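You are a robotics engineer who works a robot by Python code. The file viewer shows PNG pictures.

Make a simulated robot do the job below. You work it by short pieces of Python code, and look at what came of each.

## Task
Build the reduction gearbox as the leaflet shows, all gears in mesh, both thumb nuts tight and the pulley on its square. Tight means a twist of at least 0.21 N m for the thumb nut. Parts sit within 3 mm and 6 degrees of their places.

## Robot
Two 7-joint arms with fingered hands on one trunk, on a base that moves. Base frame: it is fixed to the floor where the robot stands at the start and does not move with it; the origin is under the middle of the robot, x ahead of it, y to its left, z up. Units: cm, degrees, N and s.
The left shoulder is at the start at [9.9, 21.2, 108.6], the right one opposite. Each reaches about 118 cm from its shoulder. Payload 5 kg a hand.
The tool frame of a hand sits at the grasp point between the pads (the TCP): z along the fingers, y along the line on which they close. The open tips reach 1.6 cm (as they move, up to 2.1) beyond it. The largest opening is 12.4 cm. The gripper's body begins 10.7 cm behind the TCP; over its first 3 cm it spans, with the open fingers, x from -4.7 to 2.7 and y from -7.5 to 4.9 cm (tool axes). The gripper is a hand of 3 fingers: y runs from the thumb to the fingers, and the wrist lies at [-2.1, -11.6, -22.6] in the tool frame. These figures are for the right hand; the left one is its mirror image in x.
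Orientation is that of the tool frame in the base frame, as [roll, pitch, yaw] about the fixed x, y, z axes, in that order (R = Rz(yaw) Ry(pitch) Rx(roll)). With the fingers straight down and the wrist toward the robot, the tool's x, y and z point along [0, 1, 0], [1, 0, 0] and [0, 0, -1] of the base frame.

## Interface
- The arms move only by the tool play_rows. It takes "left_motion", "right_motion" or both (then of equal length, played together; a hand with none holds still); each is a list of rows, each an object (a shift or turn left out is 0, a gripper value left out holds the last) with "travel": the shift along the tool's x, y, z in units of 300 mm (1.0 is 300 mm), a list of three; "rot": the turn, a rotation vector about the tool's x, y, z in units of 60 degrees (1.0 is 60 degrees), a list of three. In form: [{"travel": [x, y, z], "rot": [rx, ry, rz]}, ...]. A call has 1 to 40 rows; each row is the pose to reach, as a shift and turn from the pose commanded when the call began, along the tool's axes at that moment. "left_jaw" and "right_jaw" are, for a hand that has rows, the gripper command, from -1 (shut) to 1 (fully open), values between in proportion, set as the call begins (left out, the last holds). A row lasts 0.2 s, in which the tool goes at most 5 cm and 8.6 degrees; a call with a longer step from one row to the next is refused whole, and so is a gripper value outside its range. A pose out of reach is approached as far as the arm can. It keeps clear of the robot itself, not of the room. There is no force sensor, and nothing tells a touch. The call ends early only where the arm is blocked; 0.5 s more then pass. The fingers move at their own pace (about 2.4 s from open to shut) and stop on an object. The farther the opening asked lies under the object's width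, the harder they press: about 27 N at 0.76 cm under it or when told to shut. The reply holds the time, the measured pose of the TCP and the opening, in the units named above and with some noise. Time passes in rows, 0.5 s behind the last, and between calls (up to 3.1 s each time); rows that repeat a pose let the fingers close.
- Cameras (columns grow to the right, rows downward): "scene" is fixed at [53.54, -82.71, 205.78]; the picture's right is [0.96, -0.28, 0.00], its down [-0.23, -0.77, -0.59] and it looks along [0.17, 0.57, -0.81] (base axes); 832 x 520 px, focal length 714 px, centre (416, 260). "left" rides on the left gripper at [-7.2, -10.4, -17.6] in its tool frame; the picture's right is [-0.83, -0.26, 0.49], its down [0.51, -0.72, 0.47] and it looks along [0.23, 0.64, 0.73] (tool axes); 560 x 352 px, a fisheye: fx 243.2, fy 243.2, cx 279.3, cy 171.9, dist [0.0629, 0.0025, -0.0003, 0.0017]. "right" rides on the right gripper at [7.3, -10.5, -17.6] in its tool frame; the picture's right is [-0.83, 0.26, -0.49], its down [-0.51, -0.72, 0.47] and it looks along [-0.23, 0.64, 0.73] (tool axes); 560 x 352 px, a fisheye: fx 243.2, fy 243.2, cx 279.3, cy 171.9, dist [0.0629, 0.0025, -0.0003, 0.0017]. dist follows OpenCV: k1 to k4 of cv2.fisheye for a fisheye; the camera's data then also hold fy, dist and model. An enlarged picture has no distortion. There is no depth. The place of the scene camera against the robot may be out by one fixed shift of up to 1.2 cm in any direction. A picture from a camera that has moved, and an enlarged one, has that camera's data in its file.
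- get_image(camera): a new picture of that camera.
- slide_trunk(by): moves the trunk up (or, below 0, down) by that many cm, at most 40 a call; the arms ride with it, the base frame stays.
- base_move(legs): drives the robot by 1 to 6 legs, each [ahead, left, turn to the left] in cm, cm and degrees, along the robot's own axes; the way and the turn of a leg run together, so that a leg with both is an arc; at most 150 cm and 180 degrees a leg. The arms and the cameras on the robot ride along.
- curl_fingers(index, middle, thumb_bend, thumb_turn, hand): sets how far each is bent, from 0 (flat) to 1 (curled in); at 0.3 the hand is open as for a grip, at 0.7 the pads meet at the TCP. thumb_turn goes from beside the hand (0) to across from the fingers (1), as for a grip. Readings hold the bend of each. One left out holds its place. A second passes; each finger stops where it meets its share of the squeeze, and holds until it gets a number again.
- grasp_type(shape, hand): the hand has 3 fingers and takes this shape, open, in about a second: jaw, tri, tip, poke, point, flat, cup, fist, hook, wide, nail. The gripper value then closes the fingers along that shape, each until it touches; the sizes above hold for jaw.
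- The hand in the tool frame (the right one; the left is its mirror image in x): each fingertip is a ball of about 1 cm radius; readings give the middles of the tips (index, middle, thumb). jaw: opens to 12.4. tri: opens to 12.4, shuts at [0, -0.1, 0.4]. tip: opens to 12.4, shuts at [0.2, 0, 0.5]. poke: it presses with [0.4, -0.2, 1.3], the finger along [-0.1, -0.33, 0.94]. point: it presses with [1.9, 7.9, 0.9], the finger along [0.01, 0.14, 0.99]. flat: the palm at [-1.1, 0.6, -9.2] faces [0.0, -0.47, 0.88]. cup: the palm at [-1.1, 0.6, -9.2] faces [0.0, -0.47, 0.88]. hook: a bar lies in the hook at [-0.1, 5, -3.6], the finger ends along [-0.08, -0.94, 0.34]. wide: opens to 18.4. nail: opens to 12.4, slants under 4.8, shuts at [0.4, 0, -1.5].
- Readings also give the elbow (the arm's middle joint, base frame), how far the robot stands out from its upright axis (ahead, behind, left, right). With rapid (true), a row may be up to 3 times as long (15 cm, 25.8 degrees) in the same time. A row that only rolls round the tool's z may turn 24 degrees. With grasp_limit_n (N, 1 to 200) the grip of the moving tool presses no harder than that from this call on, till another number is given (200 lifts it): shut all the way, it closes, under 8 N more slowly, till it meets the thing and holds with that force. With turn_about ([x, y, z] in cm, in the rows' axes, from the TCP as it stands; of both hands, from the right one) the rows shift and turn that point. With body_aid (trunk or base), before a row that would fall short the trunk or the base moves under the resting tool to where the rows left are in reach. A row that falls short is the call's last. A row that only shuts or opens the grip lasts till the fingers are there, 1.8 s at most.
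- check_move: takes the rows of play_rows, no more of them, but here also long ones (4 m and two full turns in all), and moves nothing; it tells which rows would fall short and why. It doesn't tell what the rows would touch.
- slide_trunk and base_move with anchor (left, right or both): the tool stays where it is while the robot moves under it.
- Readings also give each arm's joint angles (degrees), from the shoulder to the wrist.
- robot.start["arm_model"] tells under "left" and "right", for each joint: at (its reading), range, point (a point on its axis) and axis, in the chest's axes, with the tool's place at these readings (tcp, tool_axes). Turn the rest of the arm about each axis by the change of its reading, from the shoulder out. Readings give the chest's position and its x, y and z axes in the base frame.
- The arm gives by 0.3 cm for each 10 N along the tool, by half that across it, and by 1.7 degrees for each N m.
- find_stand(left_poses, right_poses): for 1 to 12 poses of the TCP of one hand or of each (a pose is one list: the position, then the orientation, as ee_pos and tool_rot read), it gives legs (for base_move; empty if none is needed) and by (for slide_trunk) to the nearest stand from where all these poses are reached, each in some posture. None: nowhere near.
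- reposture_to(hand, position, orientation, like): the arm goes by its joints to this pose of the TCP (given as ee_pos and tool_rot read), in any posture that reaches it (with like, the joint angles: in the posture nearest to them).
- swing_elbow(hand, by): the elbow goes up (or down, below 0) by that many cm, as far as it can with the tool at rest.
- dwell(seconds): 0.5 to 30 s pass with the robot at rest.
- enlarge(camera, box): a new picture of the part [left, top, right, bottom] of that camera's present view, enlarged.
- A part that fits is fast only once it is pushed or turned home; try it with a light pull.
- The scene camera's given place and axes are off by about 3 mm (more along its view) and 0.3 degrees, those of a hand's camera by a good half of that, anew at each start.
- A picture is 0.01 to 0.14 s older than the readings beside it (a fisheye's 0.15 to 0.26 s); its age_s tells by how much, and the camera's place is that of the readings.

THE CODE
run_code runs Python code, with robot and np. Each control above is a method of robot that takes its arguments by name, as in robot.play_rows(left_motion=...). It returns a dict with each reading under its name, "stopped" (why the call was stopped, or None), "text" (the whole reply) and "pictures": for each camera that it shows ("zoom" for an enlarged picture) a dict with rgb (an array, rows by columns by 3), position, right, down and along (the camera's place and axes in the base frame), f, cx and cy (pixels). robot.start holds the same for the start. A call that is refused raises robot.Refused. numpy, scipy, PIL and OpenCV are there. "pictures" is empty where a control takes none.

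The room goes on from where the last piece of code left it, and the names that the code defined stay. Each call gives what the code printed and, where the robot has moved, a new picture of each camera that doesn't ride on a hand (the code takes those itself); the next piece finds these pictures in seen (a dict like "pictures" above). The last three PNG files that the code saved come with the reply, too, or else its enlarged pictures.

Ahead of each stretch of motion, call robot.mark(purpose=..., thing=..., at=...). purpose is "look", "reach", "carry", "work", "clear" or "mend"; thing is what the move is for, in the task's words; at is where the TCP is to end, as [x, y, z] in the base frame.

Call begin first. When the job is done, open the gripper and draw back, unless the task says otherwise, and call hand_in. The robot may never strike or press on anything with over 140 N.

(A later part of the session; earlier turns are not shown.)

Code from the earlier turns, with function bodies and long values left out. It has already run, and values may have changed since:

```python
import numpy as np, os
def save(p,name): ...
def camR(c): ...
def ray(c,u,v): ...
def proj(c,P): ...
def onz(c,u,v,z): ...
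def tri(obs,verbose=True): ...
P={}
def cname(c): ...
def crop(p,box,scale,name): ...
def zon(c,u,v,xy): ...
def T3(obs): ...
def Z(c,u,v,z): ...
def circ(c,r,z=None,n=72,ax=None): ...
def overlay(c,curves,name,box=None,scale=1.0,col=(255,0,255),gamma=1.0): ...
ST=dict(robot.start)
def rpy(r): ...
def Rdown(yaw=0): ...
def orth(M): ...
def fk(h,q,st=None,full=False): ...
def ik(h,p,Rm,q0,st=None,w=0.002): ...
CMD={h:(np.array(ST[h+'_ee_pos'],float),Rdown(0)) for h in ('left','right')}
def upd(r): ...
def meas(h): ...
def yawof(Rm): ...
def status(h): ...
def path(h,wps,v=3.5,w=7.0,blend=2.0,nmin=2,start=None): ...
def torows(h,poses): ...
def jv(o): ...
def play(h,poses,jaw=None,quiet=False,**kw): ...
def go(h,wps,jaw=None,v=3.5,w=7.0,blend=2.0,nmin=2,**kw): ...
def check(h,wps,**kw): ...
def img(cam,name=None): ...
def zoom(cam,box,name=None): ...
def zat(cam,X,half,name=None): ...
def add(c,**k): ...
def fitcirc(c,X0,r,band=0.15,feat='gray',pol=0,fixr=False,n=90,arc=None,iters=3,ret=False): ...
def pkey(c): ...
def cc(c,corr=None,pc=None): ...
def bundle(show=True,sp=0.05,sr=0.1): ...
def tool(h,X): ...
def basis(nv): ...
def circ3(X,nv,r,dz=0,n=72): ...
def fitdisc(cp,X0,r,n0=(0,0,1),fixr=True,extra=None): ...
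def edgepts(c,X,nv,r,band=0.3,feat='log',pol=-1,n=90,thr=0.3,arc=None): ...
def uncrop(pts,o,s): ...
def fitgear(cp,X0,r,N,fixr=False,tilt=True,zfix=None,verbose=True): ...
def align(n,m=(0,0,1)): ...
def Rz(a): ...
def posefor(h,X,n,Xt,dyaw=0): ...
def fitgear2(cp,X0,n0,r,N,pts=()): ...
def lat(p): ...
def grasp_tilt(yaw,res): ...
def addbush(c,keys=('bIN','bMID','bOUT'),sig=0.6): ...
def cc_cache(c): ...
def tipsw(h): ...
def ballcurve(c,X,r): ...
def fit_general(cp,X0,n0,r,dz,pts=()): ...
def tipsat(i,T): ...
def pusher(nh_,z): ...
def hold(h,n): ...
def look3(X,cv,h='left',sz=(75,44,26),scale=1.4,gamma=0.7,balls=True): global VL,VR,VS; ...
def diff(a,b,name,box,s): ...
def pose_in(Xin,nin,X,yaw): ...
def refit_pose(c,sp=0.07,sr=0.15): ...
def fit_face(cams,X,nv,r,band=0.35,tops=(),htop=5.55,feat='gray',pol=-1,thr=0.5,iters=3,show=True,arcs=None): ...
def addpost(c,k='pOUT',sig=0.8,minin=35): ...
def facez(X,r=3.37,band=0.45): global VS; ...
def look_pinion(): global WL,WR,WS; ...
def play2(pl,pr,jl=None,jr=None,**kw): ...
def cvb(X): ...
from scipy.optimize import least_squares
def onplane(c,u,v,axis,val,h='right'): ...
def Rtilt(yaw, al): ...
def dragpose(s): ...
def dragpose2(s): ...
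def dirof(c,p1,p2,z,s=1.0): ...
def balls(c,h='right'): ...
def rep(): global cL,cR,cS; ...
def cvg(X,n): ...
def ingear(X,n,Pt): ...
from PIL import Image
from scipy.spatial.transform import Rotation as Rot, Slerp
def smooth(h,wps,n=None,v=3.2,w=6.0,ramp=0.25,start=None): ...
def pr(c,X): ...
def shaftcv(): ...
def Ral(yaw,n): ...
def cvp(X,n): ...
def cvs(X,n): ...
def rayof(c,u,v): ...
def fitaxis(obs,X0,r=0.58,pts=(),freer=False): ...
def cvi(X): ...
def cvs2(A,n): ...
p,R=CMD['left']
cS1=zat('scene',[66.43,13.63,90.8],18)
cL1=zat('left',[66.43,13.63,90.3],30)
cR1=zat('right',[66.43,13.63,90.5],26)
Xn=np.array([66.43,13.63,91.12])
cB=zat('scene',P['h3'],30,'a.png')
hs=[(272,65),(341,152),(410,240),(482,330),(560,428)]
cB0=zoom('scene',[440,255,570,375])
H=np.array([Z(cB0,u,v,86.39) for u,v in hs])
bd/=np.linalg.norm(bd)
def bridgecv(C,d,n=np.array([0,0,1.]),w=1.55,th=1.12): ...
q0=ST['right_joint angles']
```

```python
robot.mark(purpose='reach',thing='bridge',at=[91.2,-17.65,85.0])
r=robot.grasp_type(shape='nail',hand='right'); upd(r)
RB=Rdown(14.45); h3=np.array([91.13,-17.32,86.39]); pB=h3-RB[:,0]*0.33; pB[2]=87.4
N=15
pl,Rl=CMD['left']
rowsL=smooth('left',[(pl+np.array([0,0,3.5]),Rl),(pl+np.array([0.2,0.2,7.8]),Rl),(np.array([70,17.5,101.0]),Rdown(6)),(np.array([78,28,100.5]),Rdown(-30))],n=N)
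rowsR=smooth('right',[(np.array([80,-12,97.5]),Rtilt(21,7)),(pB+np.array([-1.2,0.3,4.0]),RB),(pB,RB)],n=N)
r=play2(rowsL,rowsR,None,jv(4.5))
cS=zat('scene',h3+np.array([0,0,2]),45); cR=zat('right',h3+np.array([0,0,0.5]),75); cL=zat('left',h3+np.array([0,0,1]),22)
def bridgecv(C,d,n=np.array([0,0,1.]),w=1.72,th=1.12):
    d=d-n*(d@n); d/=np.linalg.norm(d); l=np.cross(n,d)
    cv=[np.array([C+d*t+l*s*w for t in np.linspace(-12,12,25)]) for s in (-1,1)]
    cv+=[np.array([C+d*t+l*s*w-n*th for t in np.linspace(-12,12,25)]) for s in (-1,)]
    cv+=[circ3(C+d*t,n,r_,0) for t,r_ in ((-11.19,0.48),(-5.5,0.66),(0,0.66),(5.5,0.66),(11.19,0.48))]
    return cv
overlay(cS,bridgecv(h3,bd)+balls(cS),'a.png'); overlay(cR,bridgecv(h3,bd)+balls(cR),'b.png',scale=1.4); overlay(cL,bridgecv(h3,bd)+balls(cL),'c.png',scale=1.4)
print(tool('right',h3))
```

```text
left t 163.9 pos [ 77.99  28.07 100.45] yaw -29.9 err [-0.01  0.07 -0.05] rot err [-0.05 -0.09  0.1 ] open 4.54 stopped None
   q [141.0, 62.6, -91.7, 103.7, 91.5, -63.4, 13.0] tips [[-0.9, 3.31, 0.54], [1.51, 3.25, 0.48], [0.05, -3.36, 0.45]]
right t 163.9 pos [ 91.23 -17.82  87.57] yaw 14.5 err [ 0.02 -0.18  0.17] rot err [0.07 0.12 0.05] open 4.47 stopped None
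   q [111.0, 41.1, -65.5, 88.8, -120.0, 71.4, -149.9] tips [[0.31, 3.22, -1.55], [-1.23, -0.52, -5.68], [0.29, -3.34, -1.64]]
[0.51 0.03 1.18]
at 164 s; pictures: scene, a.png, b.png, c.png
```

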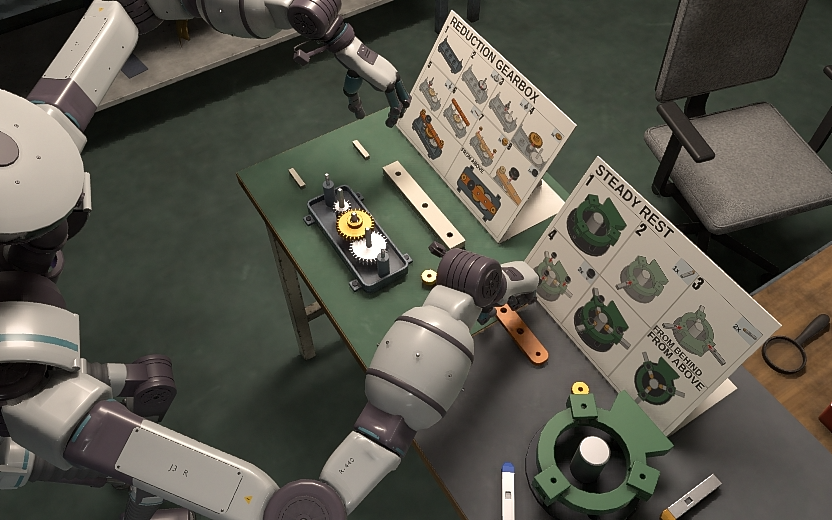

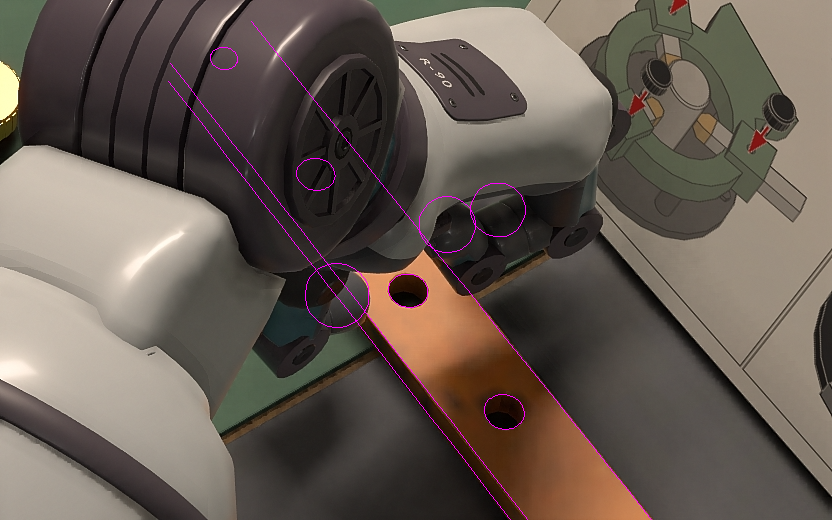

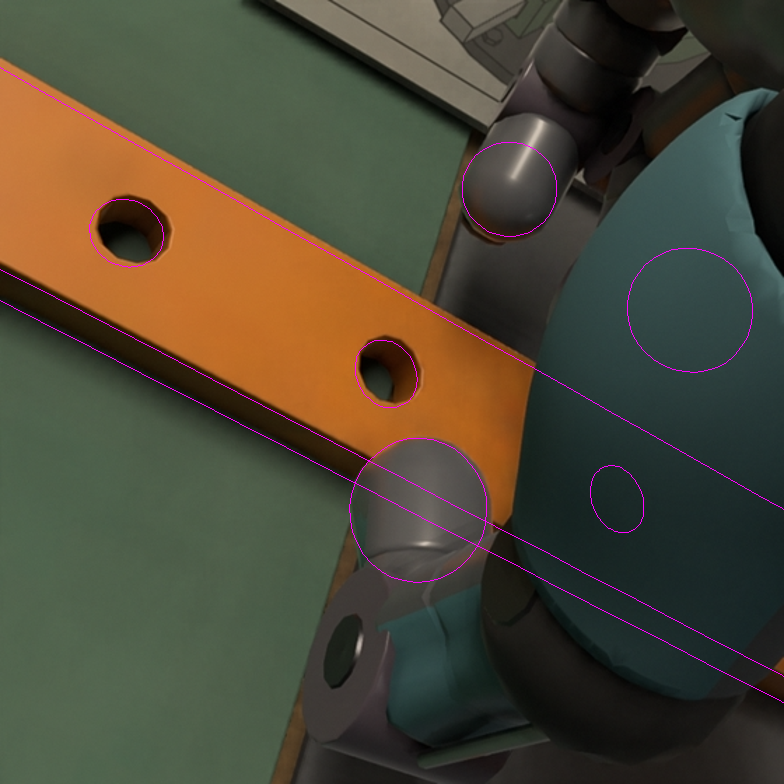

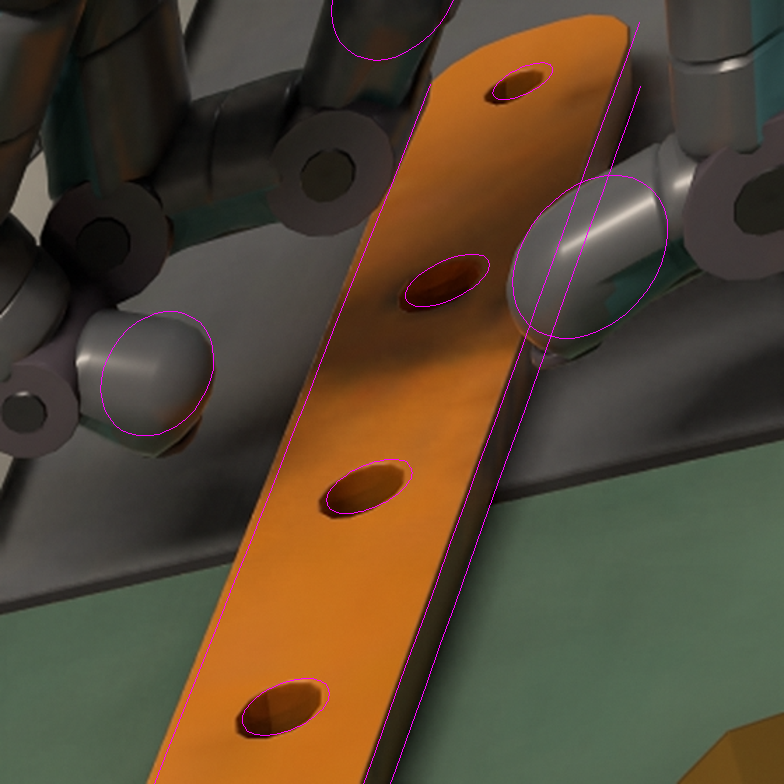

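```python
xy=pB[:2]+RB[:2,0]*0.08+RB[:2,1]*0.05
r=play('right',[(np.array([*xy,z]),RB) for z in (86.6,85.8,85.3,85.0,84.9)])
print(tipsw('right'))
cR=zat('right',h3+np.array([0,0,0]),60,'b.png'); cL=zat('left',h3+np.array([0,0,0]),18); overlay(cL,[],'c.png',scale=1.4,gamma=0.8)
```

```text
right t 165.2 pos [ 91.09 -17.91  84.9 ] yaw 14.5 err [-0.15 -0.36  0.  ] rot err [0.07 0.12 0.05] open 4.47 stopped None
   q [109.2, 41.4, -66.1, 89.3, -121.3, 69.7, -149.2] tips [[0.31, 3.22, -1.55], [-1.23, -0.52, -5.68], [0.29, -3.34, -1.64]]
[array([ 94.13, -16.81,  86.44]), array([ 90.91, -19.24,  90.58]), array([ 87.79, -18.47,  86.55])]
at 165 s; pictures: scene, b.png, c.png
```

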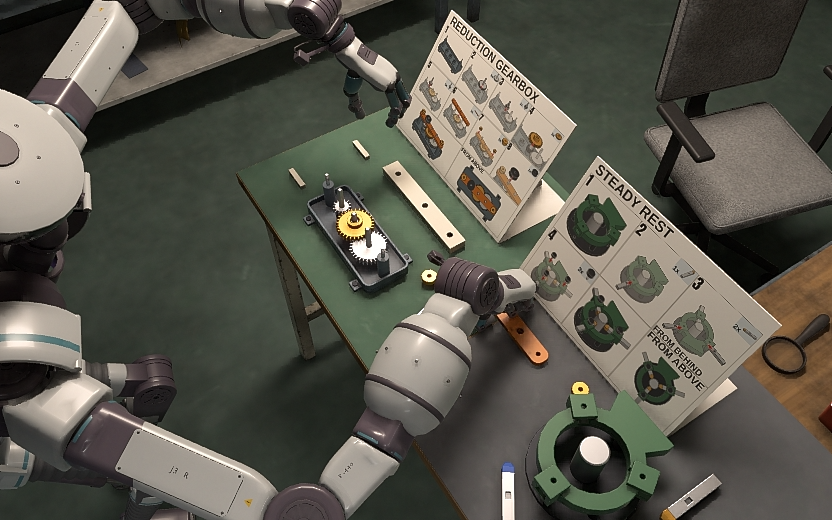

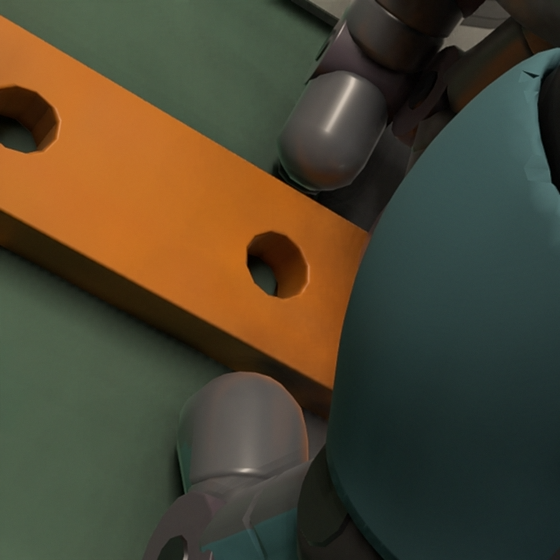

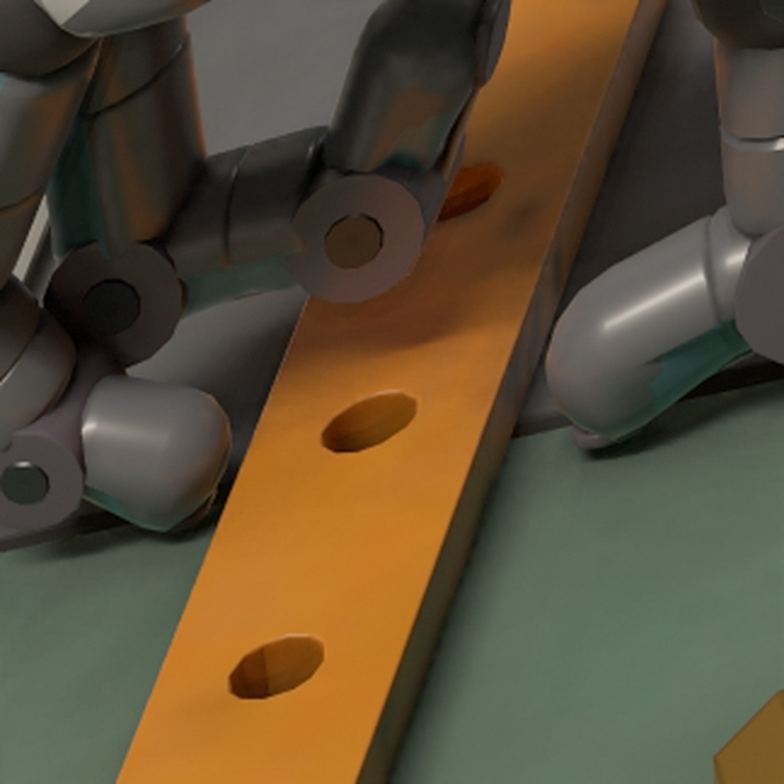

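```python
xy=xy+RB[:2,0]*0.2-RB[:2,1]*0.0
r=play('right',[(np.array([*xy,z]),RB) for z in (84.9,84.76)])
r=play('right',hold('right',4),jaw=-1,grasp_limit_n=22)
print(tipsw('right'))
cR=zat('right',h3+np.array([0,0,0]),60,'b.png'); cL=zat('left',h3+np.array([0,0,0]),18); overlay(cL,[],'c.png',scale=1.4,gamma=0.8)
```

```text
right t 165.8 pos [ 91.15 -17.57  84.91] yaw 14.5 err [-0.04 -0.21  0.15] rot err [0.07 0.12 0.05] open 4.47 stopped None
   q [109.2, 41.2, -66.2, 89.2, -121.4, 69.7, -149.1] tips [[0.31, 3.22, -1.55], [-1.23, -0.52, -5.68], [0.29, -3.34, -1.64]]
right t 167.9 pos [ 91.15 -17.58  84.92] yaw 14.5 err [-0.04 -0.22  0.16] rot err [0.1  0.02 0.05] open 2.93 stopped None
   q [109.2, 41.2, -66.2, 89.2, -121.5, 69.6, -149.1] tips [[0.37, 2.38, -1.44], [-1.29, -0.53, -6.91], [0.33, -2.54, -1.69]]
[array([ 93.36, -16.63,  86.36]), array([ 90.96, -18.97,  91.83]), array([ 88.61, -17.9 ,  86.61])]
at 168 s; pictures: scene, b.png, c.png
```

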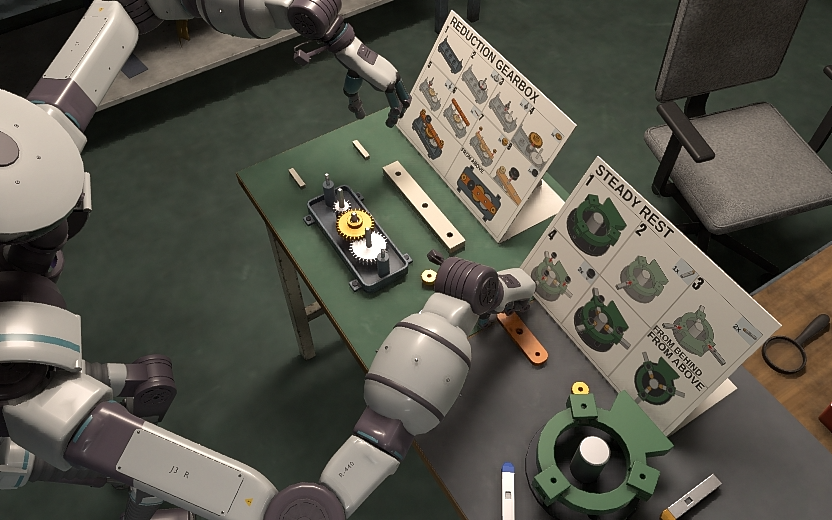

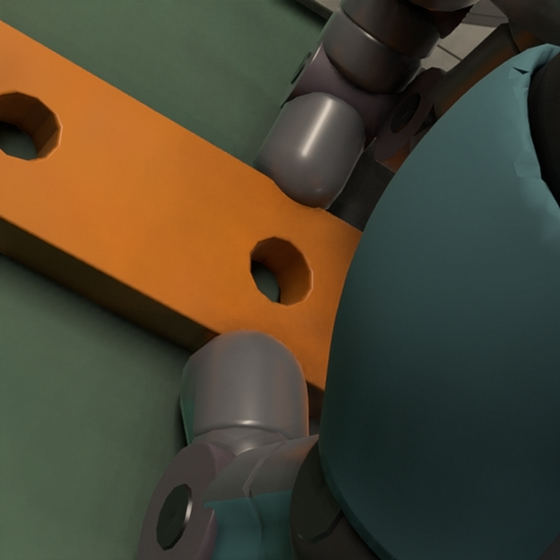

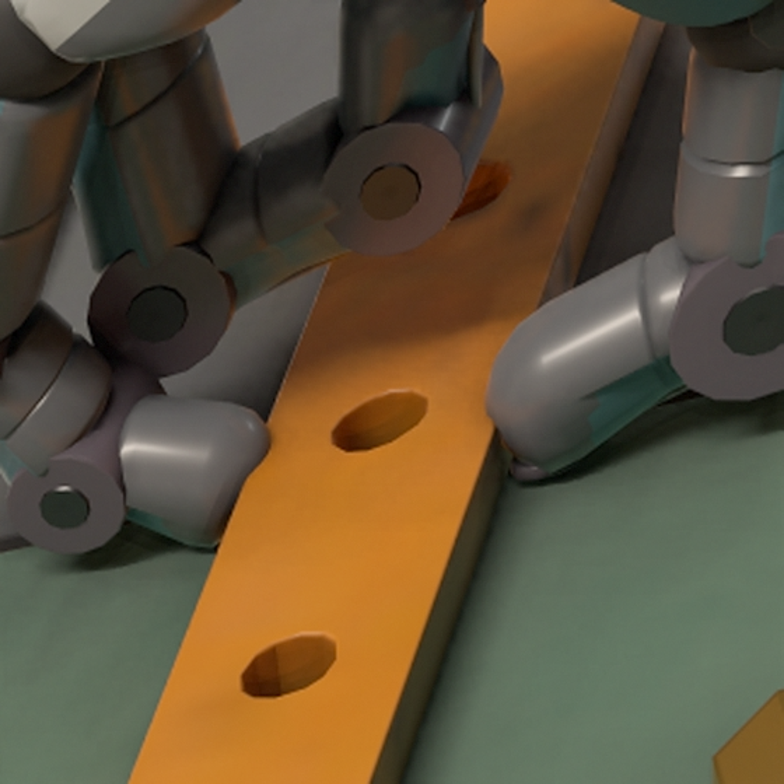

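```python
robot.mark(purpose='carry',thing='bridge',at=[68,8.05,92.3])
p,R=CMD['right']
r=play('right',[(p+np.array([0,0,dz]),R) for dz in (0.3,0.7,1.2,1.8)])
print(tipsw('right'))
cS=zat('scene',h3+np.array([0,0,2]),70,'a.png'); cR=zat('right',h3+np.array([0,0,1.8]),60,'b.png'); cL=zat('left',h3+np.array([0,0,1]),28); overlay(cL,[],'c.png',scale=1.4,gamma=0.8)
```

```text
right t 169.1 pos [ 91.2  -17.73  86.6 ] yaw 14.5 err [ 0.01 -0.37  0.04] rot err [0.07 0.12 0.05] open 2.88 stopped None
   q [110.4, 41.1, -65.8, 89.1, -120.6, 71.0, -149.4] tips [[0.37, 2.38, -1.44], [-1.34, -0.31, -7.06], [0.32, -2.58, -1.59]]
[array([ 93.41, -16.78,  88.04]), array([ 91.25, -19.11,  93.66]), array([ 88.63, -18.07,  88.2 ])]
at 169 s; pictures: scene, a.png, b.png, c.png
```

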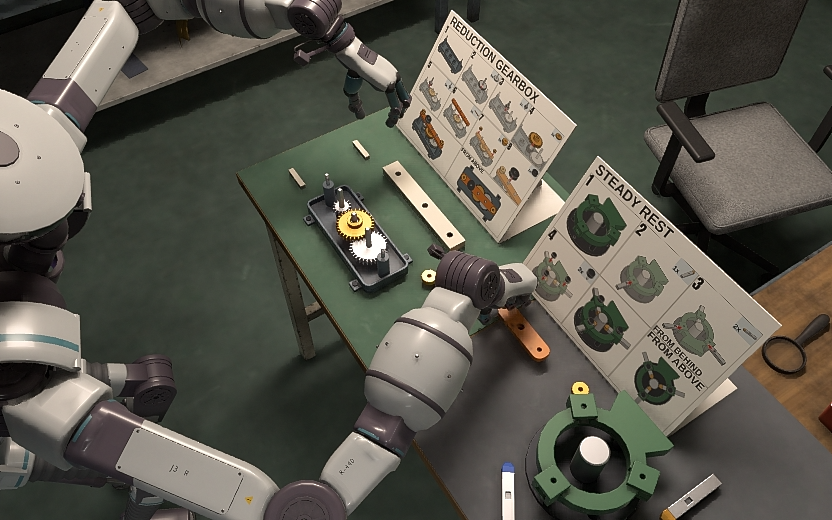

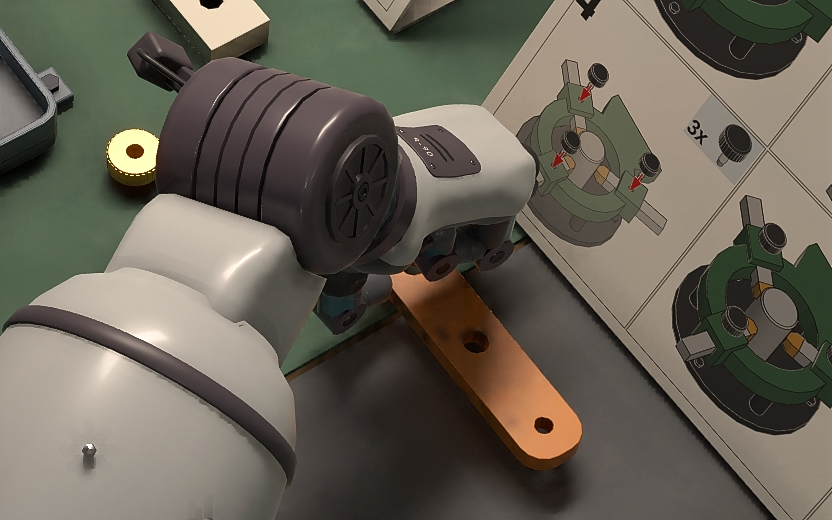

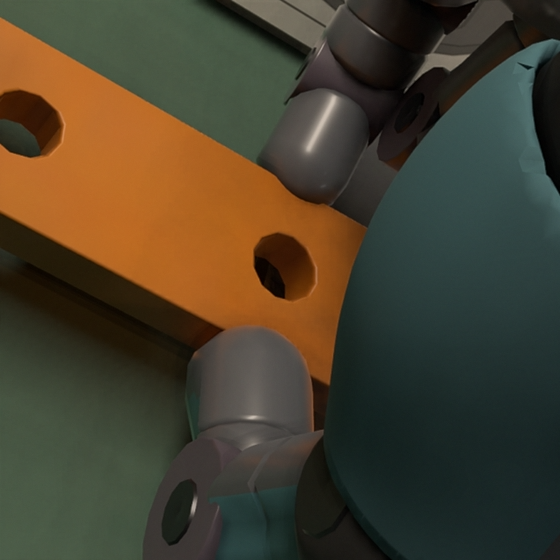

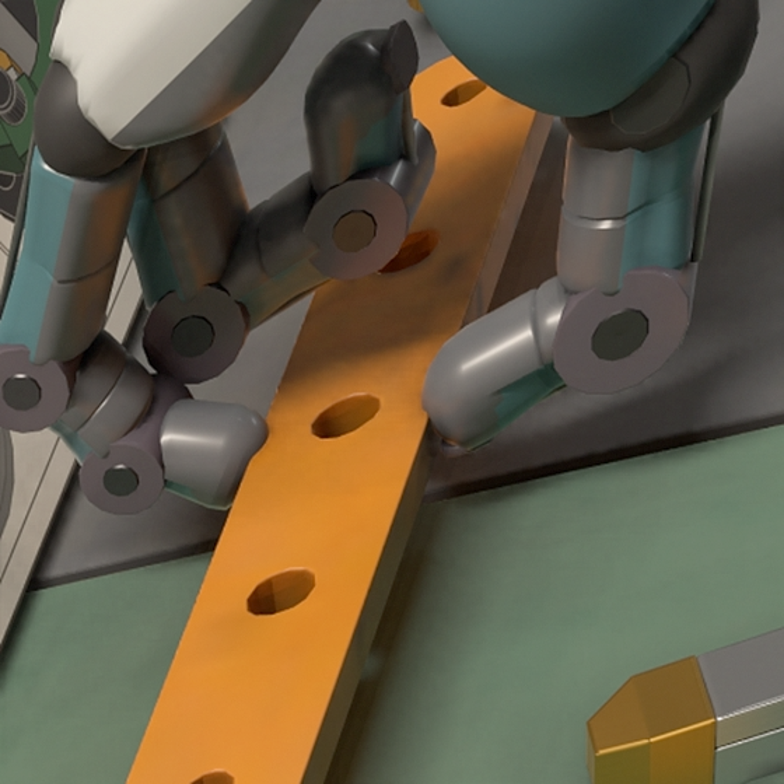

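```python
c_before=zoom('right',[200,130,340,270])
p,R=CMD['right']
RBp=Rdown(16.0); Cb=(P['sIN']+P['sOUT'])/2; print(Cb)
pH=np.array([Cb[0],Cb[1],96.75])-RBp[:,0]*0.45+np.array([0,0.1,0])
wps=[(p+np.array([-1.2,0.6,4.0]),R),(np.array([83,-9,95.5]),Rdown(15)),(np.array([73,3,97.5]),Rdown(15.7)),(pH,RBp)]
rows=smooth('right',wps,v=2.8); print(len(rows))
r=play('right',rows)
c_after=zoom('right',[200,130,340,270])
Image.fromarray(np.hstack([c_before['rgb'],c_after['rgb']])).save('a.png')
cS=zat('scene',[67.9,8.3,96],60,'b.png'); cL=zat('left',[66.5,13,96],95); overlay(cL,[],'c.png',scale=1.5,gamma=0.8)
```

```text
[67.94  8.34 95.49]
19
right t 173.2 pos [68.19  8.08 96.84] yaw 15.9 err [0.13 0.08 0.09] rot err [ 0.15 -0.16 -0.1 ] open 2.87 stopped None
   q [119.1, 25.7, -68.3, 116.8, -123.1, 96.5, -113.7] tips [[0.37, 2.38, -1.44], [-1.34, -0.31, -7.06], [0.32, -2.58, -1.59]]
at 173 s; pictures: scene, a.png, b.png, c.png
```

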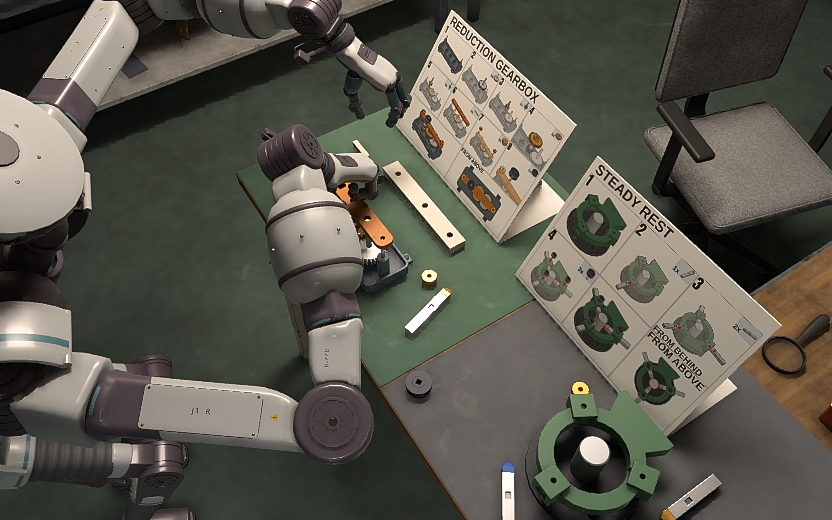

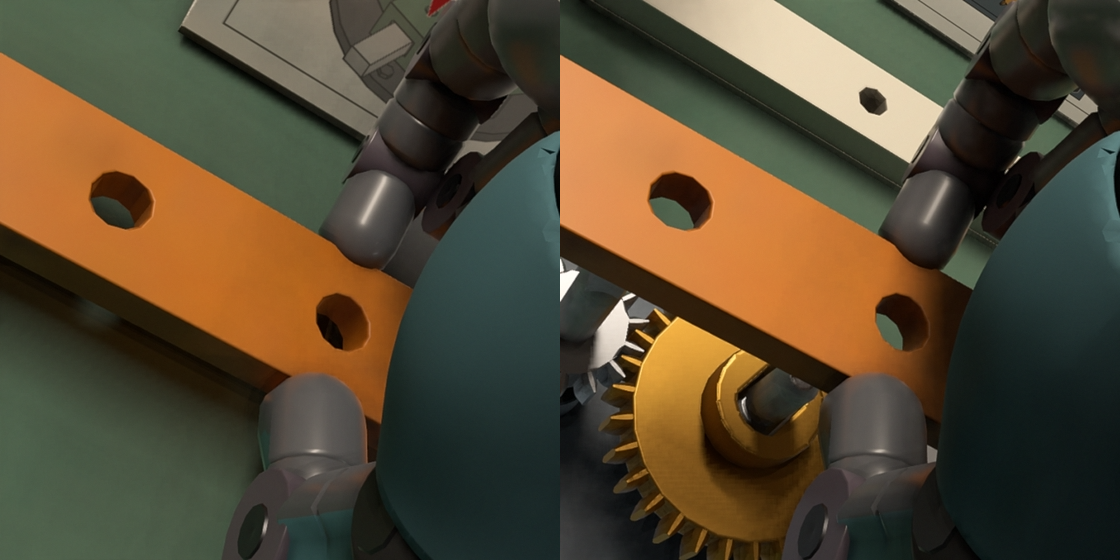

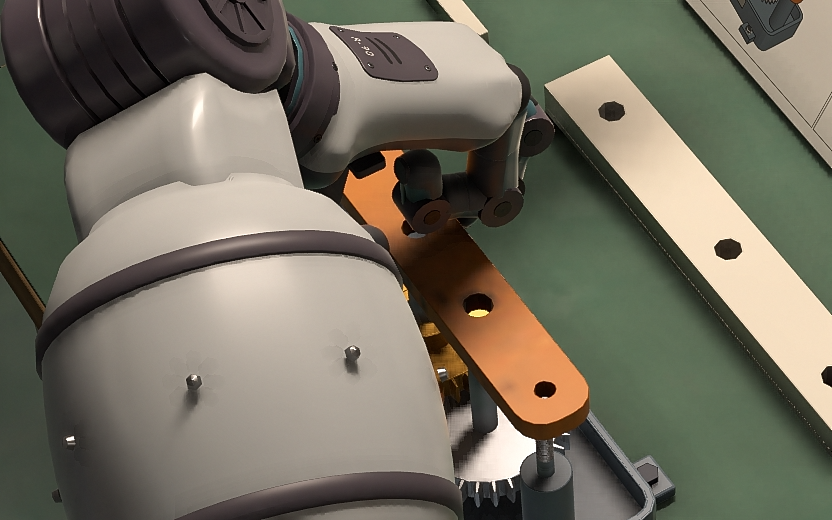

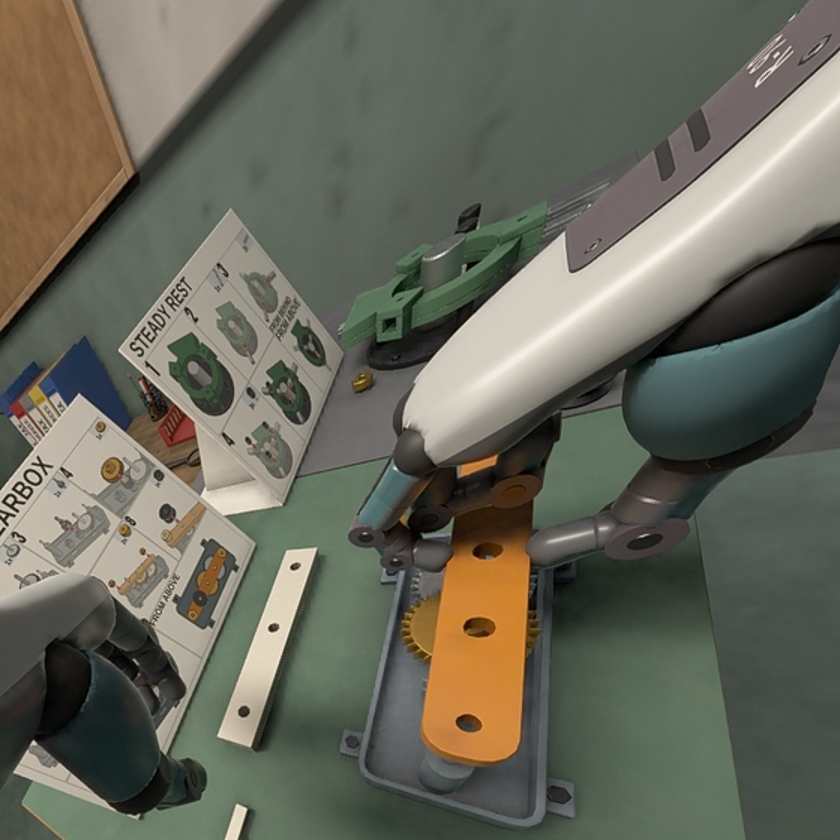

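```python
cS=zat('scene',[70.3,0.3,96],26,'a.png')
cR=zat('right',[65.6,15.5,96],72); overlay(cR,[],'b.png',scale=1.6,gamma=0.75)
cL=zat('left',[65.8,15.5,96],62); overlay(cL,[],'c.png',scale=1.6,gamma=0.75)
```

```text
at 173 s; pictures: a.png, b.png, c.png
```

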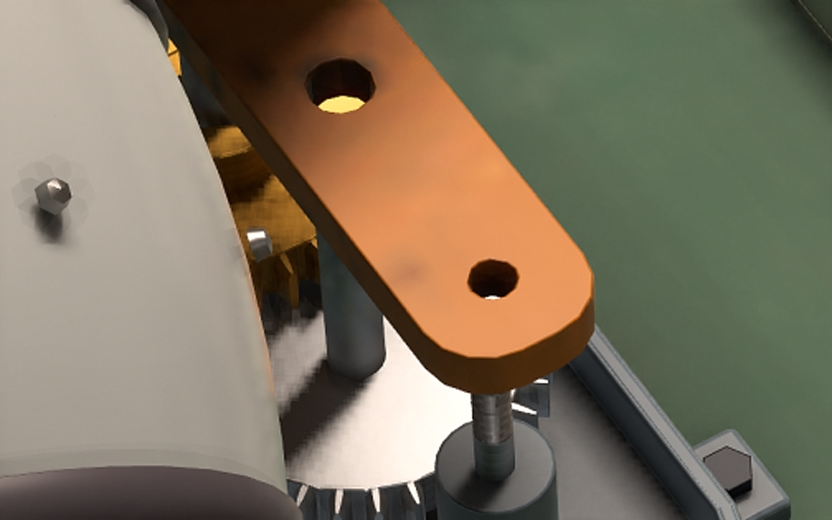

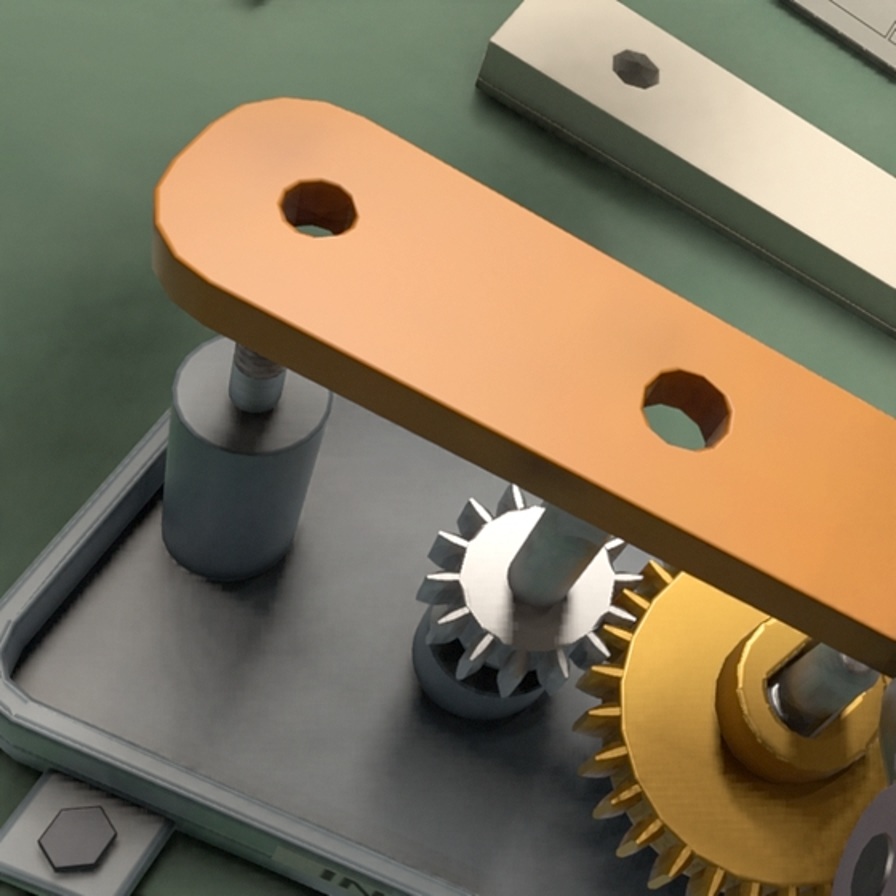

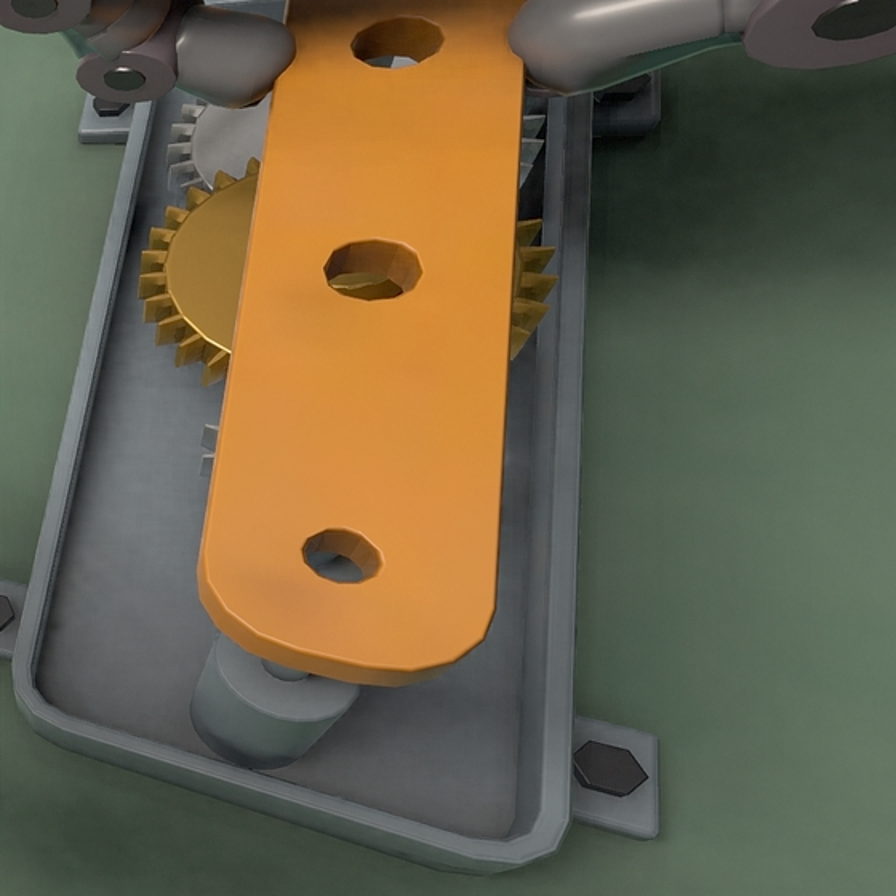

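```python
P['pIN']=np.array([64.86,19.08,92.45]); P['pinC']=np.array([66.43,13.63,91.1]); P['brassC']=np.array([67.95,8.35,91.08])
def lm(): return [circ(P['pIN'][:2],1.2,92.45),circ(P['pIN'][:2],0.4,92.45),circ(P['pinC'][:2],1.38,91.1),circ(P['brassC'][:2],3.40,91.08),circ(P['pOUT'][:2],1.2,92.45),circ(P['pOUT'][:2],0.4,92.45),circ(P['bigC'][:2],3.38,89.68)]
def addcirc(c,key,pts,r,s=1.0,sig=0.8):
    z=P[key][2]; Xs=np.array([Z(c,u/s,v/s,z) for u,v in pts])
    f=least_squares(lambda x: np.linalg.norm(Xs[:,:2]-x,axis=1)-r,P[key][:2]); X=np.array([*f.x,z])
    uv=np.array(proj(cc(c),X)).ravel()[:2]; print(key,'off',(X-P[key]).round(2),'res',np.abs(f.fun).max().round(2))
    add(c,**{key:tuple(uv)})
addcirc(cR,'pIN',[(173,392),(182,425),(212,446),(255,452),(300,440),(328,412),(183,363),(215,339)],1.2,1.6)
addcirc(cR,'pinC',[(460,578),(470,615),(508,643),(555,648),(598,625),(614,585),(470,542),(500,516)],1.38,1.6)
addcirc(cR,'brassC',[(621,712),(626,660),(645,612),(680,574),(626,760),(645,803),(680,843),(720,868),(775,884)],3.40,1.6)
refit_pose(cR)
addcirc(cL,'pIN',[(216,660),(224,688),(255,711),(300,720),(340,711),(359,690)],1.2,1.6)
addcirc(cL,'brassC',[(166,270),(170,238),(187,212),(215,192),(250,177),(172,298),(192,328),(228,352)],3.40,1.6)
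refit_pose(cL)
def fitbridge(obs,C0,az0=-74.0):
    ts={1:-11.19,2:-5.5,3:0,4:5.5,5:11.19}
    def model(x):
        a=np.radians(x[3]); e=np.radians(x[4]); d=np.array([np.cos(a)*np.cos(e),np.sin(a)*np.cos(e),np.sin(e)]); return x[:3],d
    def f(x):
        C,d=model(x); out=[]
        for c,k,u,v in obs:
            o,dd=rayof(c,u,v); dd=dd/np.linalg.norm(dd); X=C+d*ts[k]; out+=list(np.cross(X-o,dd))
        return np.array(out)
    s=least_squares(f,[*C0,az0,0]); C,d=model(s.x)
    print('bridge',s.x.round(2),'res',np.linalg.norm(s.fun.reshape(-1,3),axis=1).round(2))
    print(' h1-stud',(C+d*ts[1]-P['sIN']).round(2),' h5-stud',(C+d*ts[5]-P['sOUT']).round(2))
    return C,d
ob=[(cS,4,340,86),(cS,5,493,279),(cR,1,318/1.6,208/1.6),(cR,2,687/1.6,410/1.6),(c_after,3,341,322),(cL,1,343/1.6,555/1.6),(cL,2,374/1.6,270/1.6),(cL,3,398/1.6,42/1.6)]
C,d=fitbridge(ob,[67.94,8.34,98.3])
overlay(cS,bridgecv(C,d)+lm(),'a.png'); overlay(cR,bridgecv(C,d)+lm(),'b.png',scale=1.6,gamma=0.75); overlay(cL,bridgecv(C,d)+lm(),'c.png',scale=1.6,gamma=0.75)
```

```text
pIN off [-0.01  0.34  0.  ] res 0.06
pinC off [-0.09  0.27  0.  ] res 0.04
brassC off [-0.06  0.32  0.  ] res 0.05
pose right 3 corr [ 0.12  0.1   0.03 -0.12  0.26 -0.17] res [ 0.   1.6  0.2 -1.5  0.3  0.3]
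pIN off [0.02 0.04 0.  ] res 0.07
brassC off [0.01 0.06 0.  ] res 0.07
pose left 2 corr [ 0.01 -0.01 -0.01  0.01  0.03 -0.04] res [ 0.1  0.1 -0.1 -0.2]
bridge [ 68.07   8.07  98.54 -73.99   0.97] res [0.04 0.01 0.05 0.04 0.04 0.05 0.02 0.06]
 h1-stud [ 0.13 -0.26  2.82]  h5-stud [ 0.14 -0.28  3.29]
at 173 s; pictures: a.png, b.png, c.png
```

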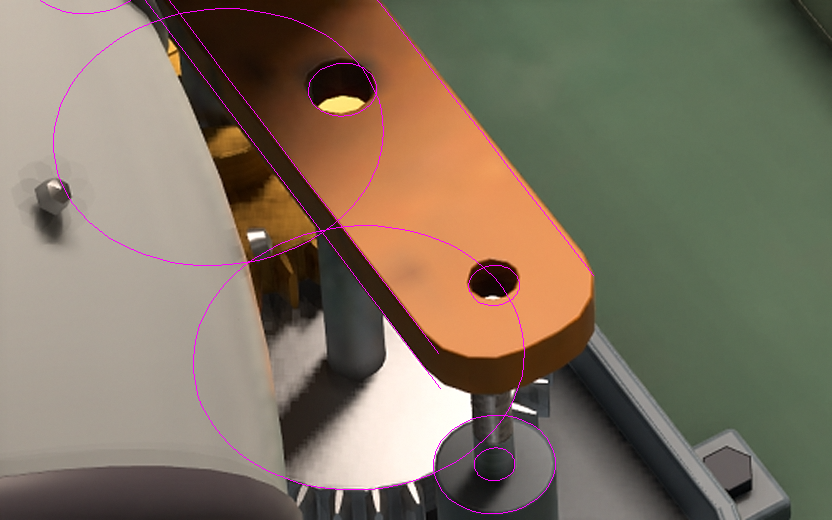

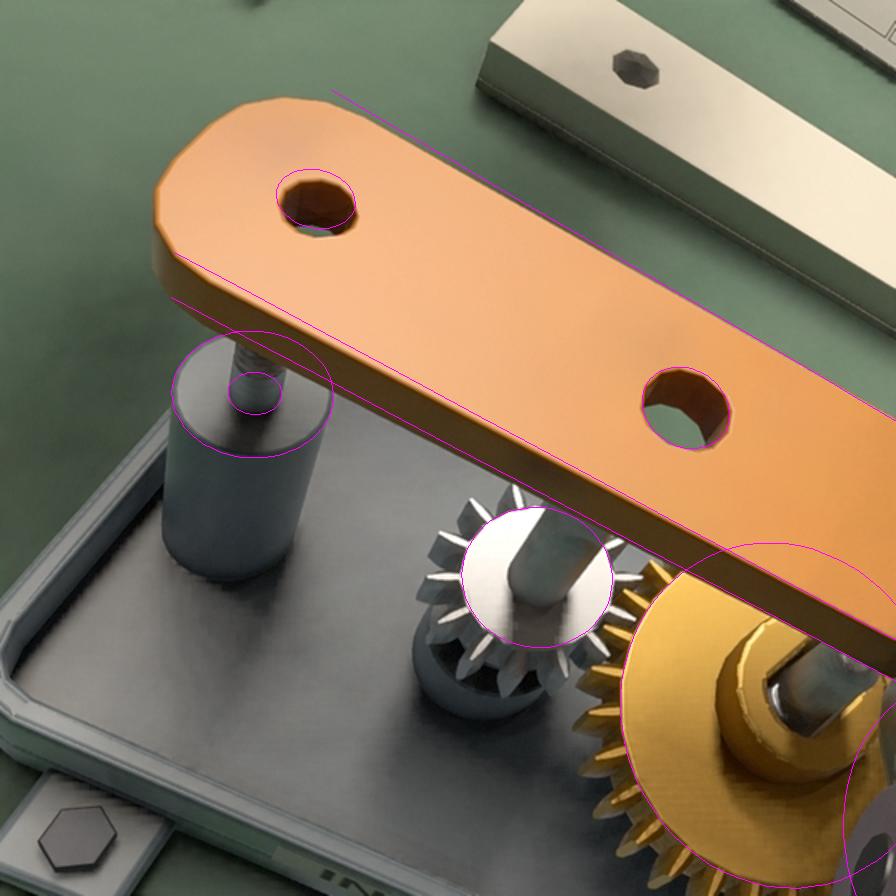

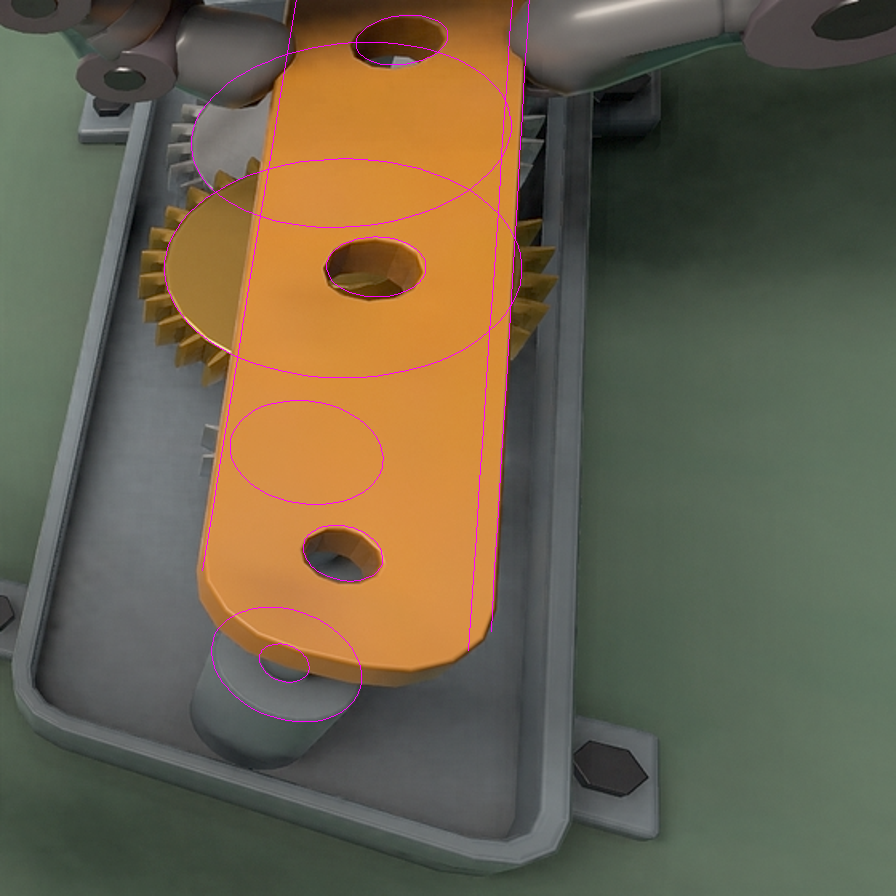

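```python
def corr_bridge(C,d,Ct,dt):
    p,R=CMD['right']; pm,Rm=meas('right')
    a=np.cross(d,dt); Q=Rot.from_rotvec(a).as_matrix()
    # rigid motion that takes (C,d) to (Ct,dt), applied to the commanded pose
    return Ct+Q@(p-C),Q@R
dT=(P['sOUT']-P['sIN']); dT/=np.linalg.norm(dT)
Ct=np.array([67.94,8.34,97.7])
pA,RA=corr_bridge(C,d,Ct,dT); print(pA)
r=play('right',[(pA+np.array([0,0,dz]),RA) for dz in (0.3,0,-0.25,-0.5,-0.75)])
Cn=Ct+np.array([0,0,-0.75])
cS=zat('scene',[70.3,0.3,95.5],26); cR=zat('right',[65.6,15.5,95.5],72); cL=zat('left',[65.8,15.5,96],62)
overlay(cS,bridgecv(Cn,dT,th=1.05)+lm(),'a.png'); overlay(cR,bridgecv(Cn,dT,th=1.05)+lm(),'b.png',scale=1.6,gamma=0.75); overlay(cL,bridgecv(Cn,dT,th=1.05)+lm(),'c.png',scale=1.6,gamma=0.75)
```

```text
[67.92  8.31 95.91]
right t 174.7 pos [67.91  8.13 95.13] yaw 15.8 err [-0.01 -0.18 -0.03] rot err [-0.09 -0.03 -0.19] open 2.87 stopped None
   q [117.5, 26.1, -68.9, 117.5, -124.1, 95.2, -112.9] tips [[0.37, 2.38, -1.44], [-1.34, -0.31, -7.06], [0.32, -2.58, -1.59]]
at 175 s; pictures: scene, a.png, b.png, c.png
```

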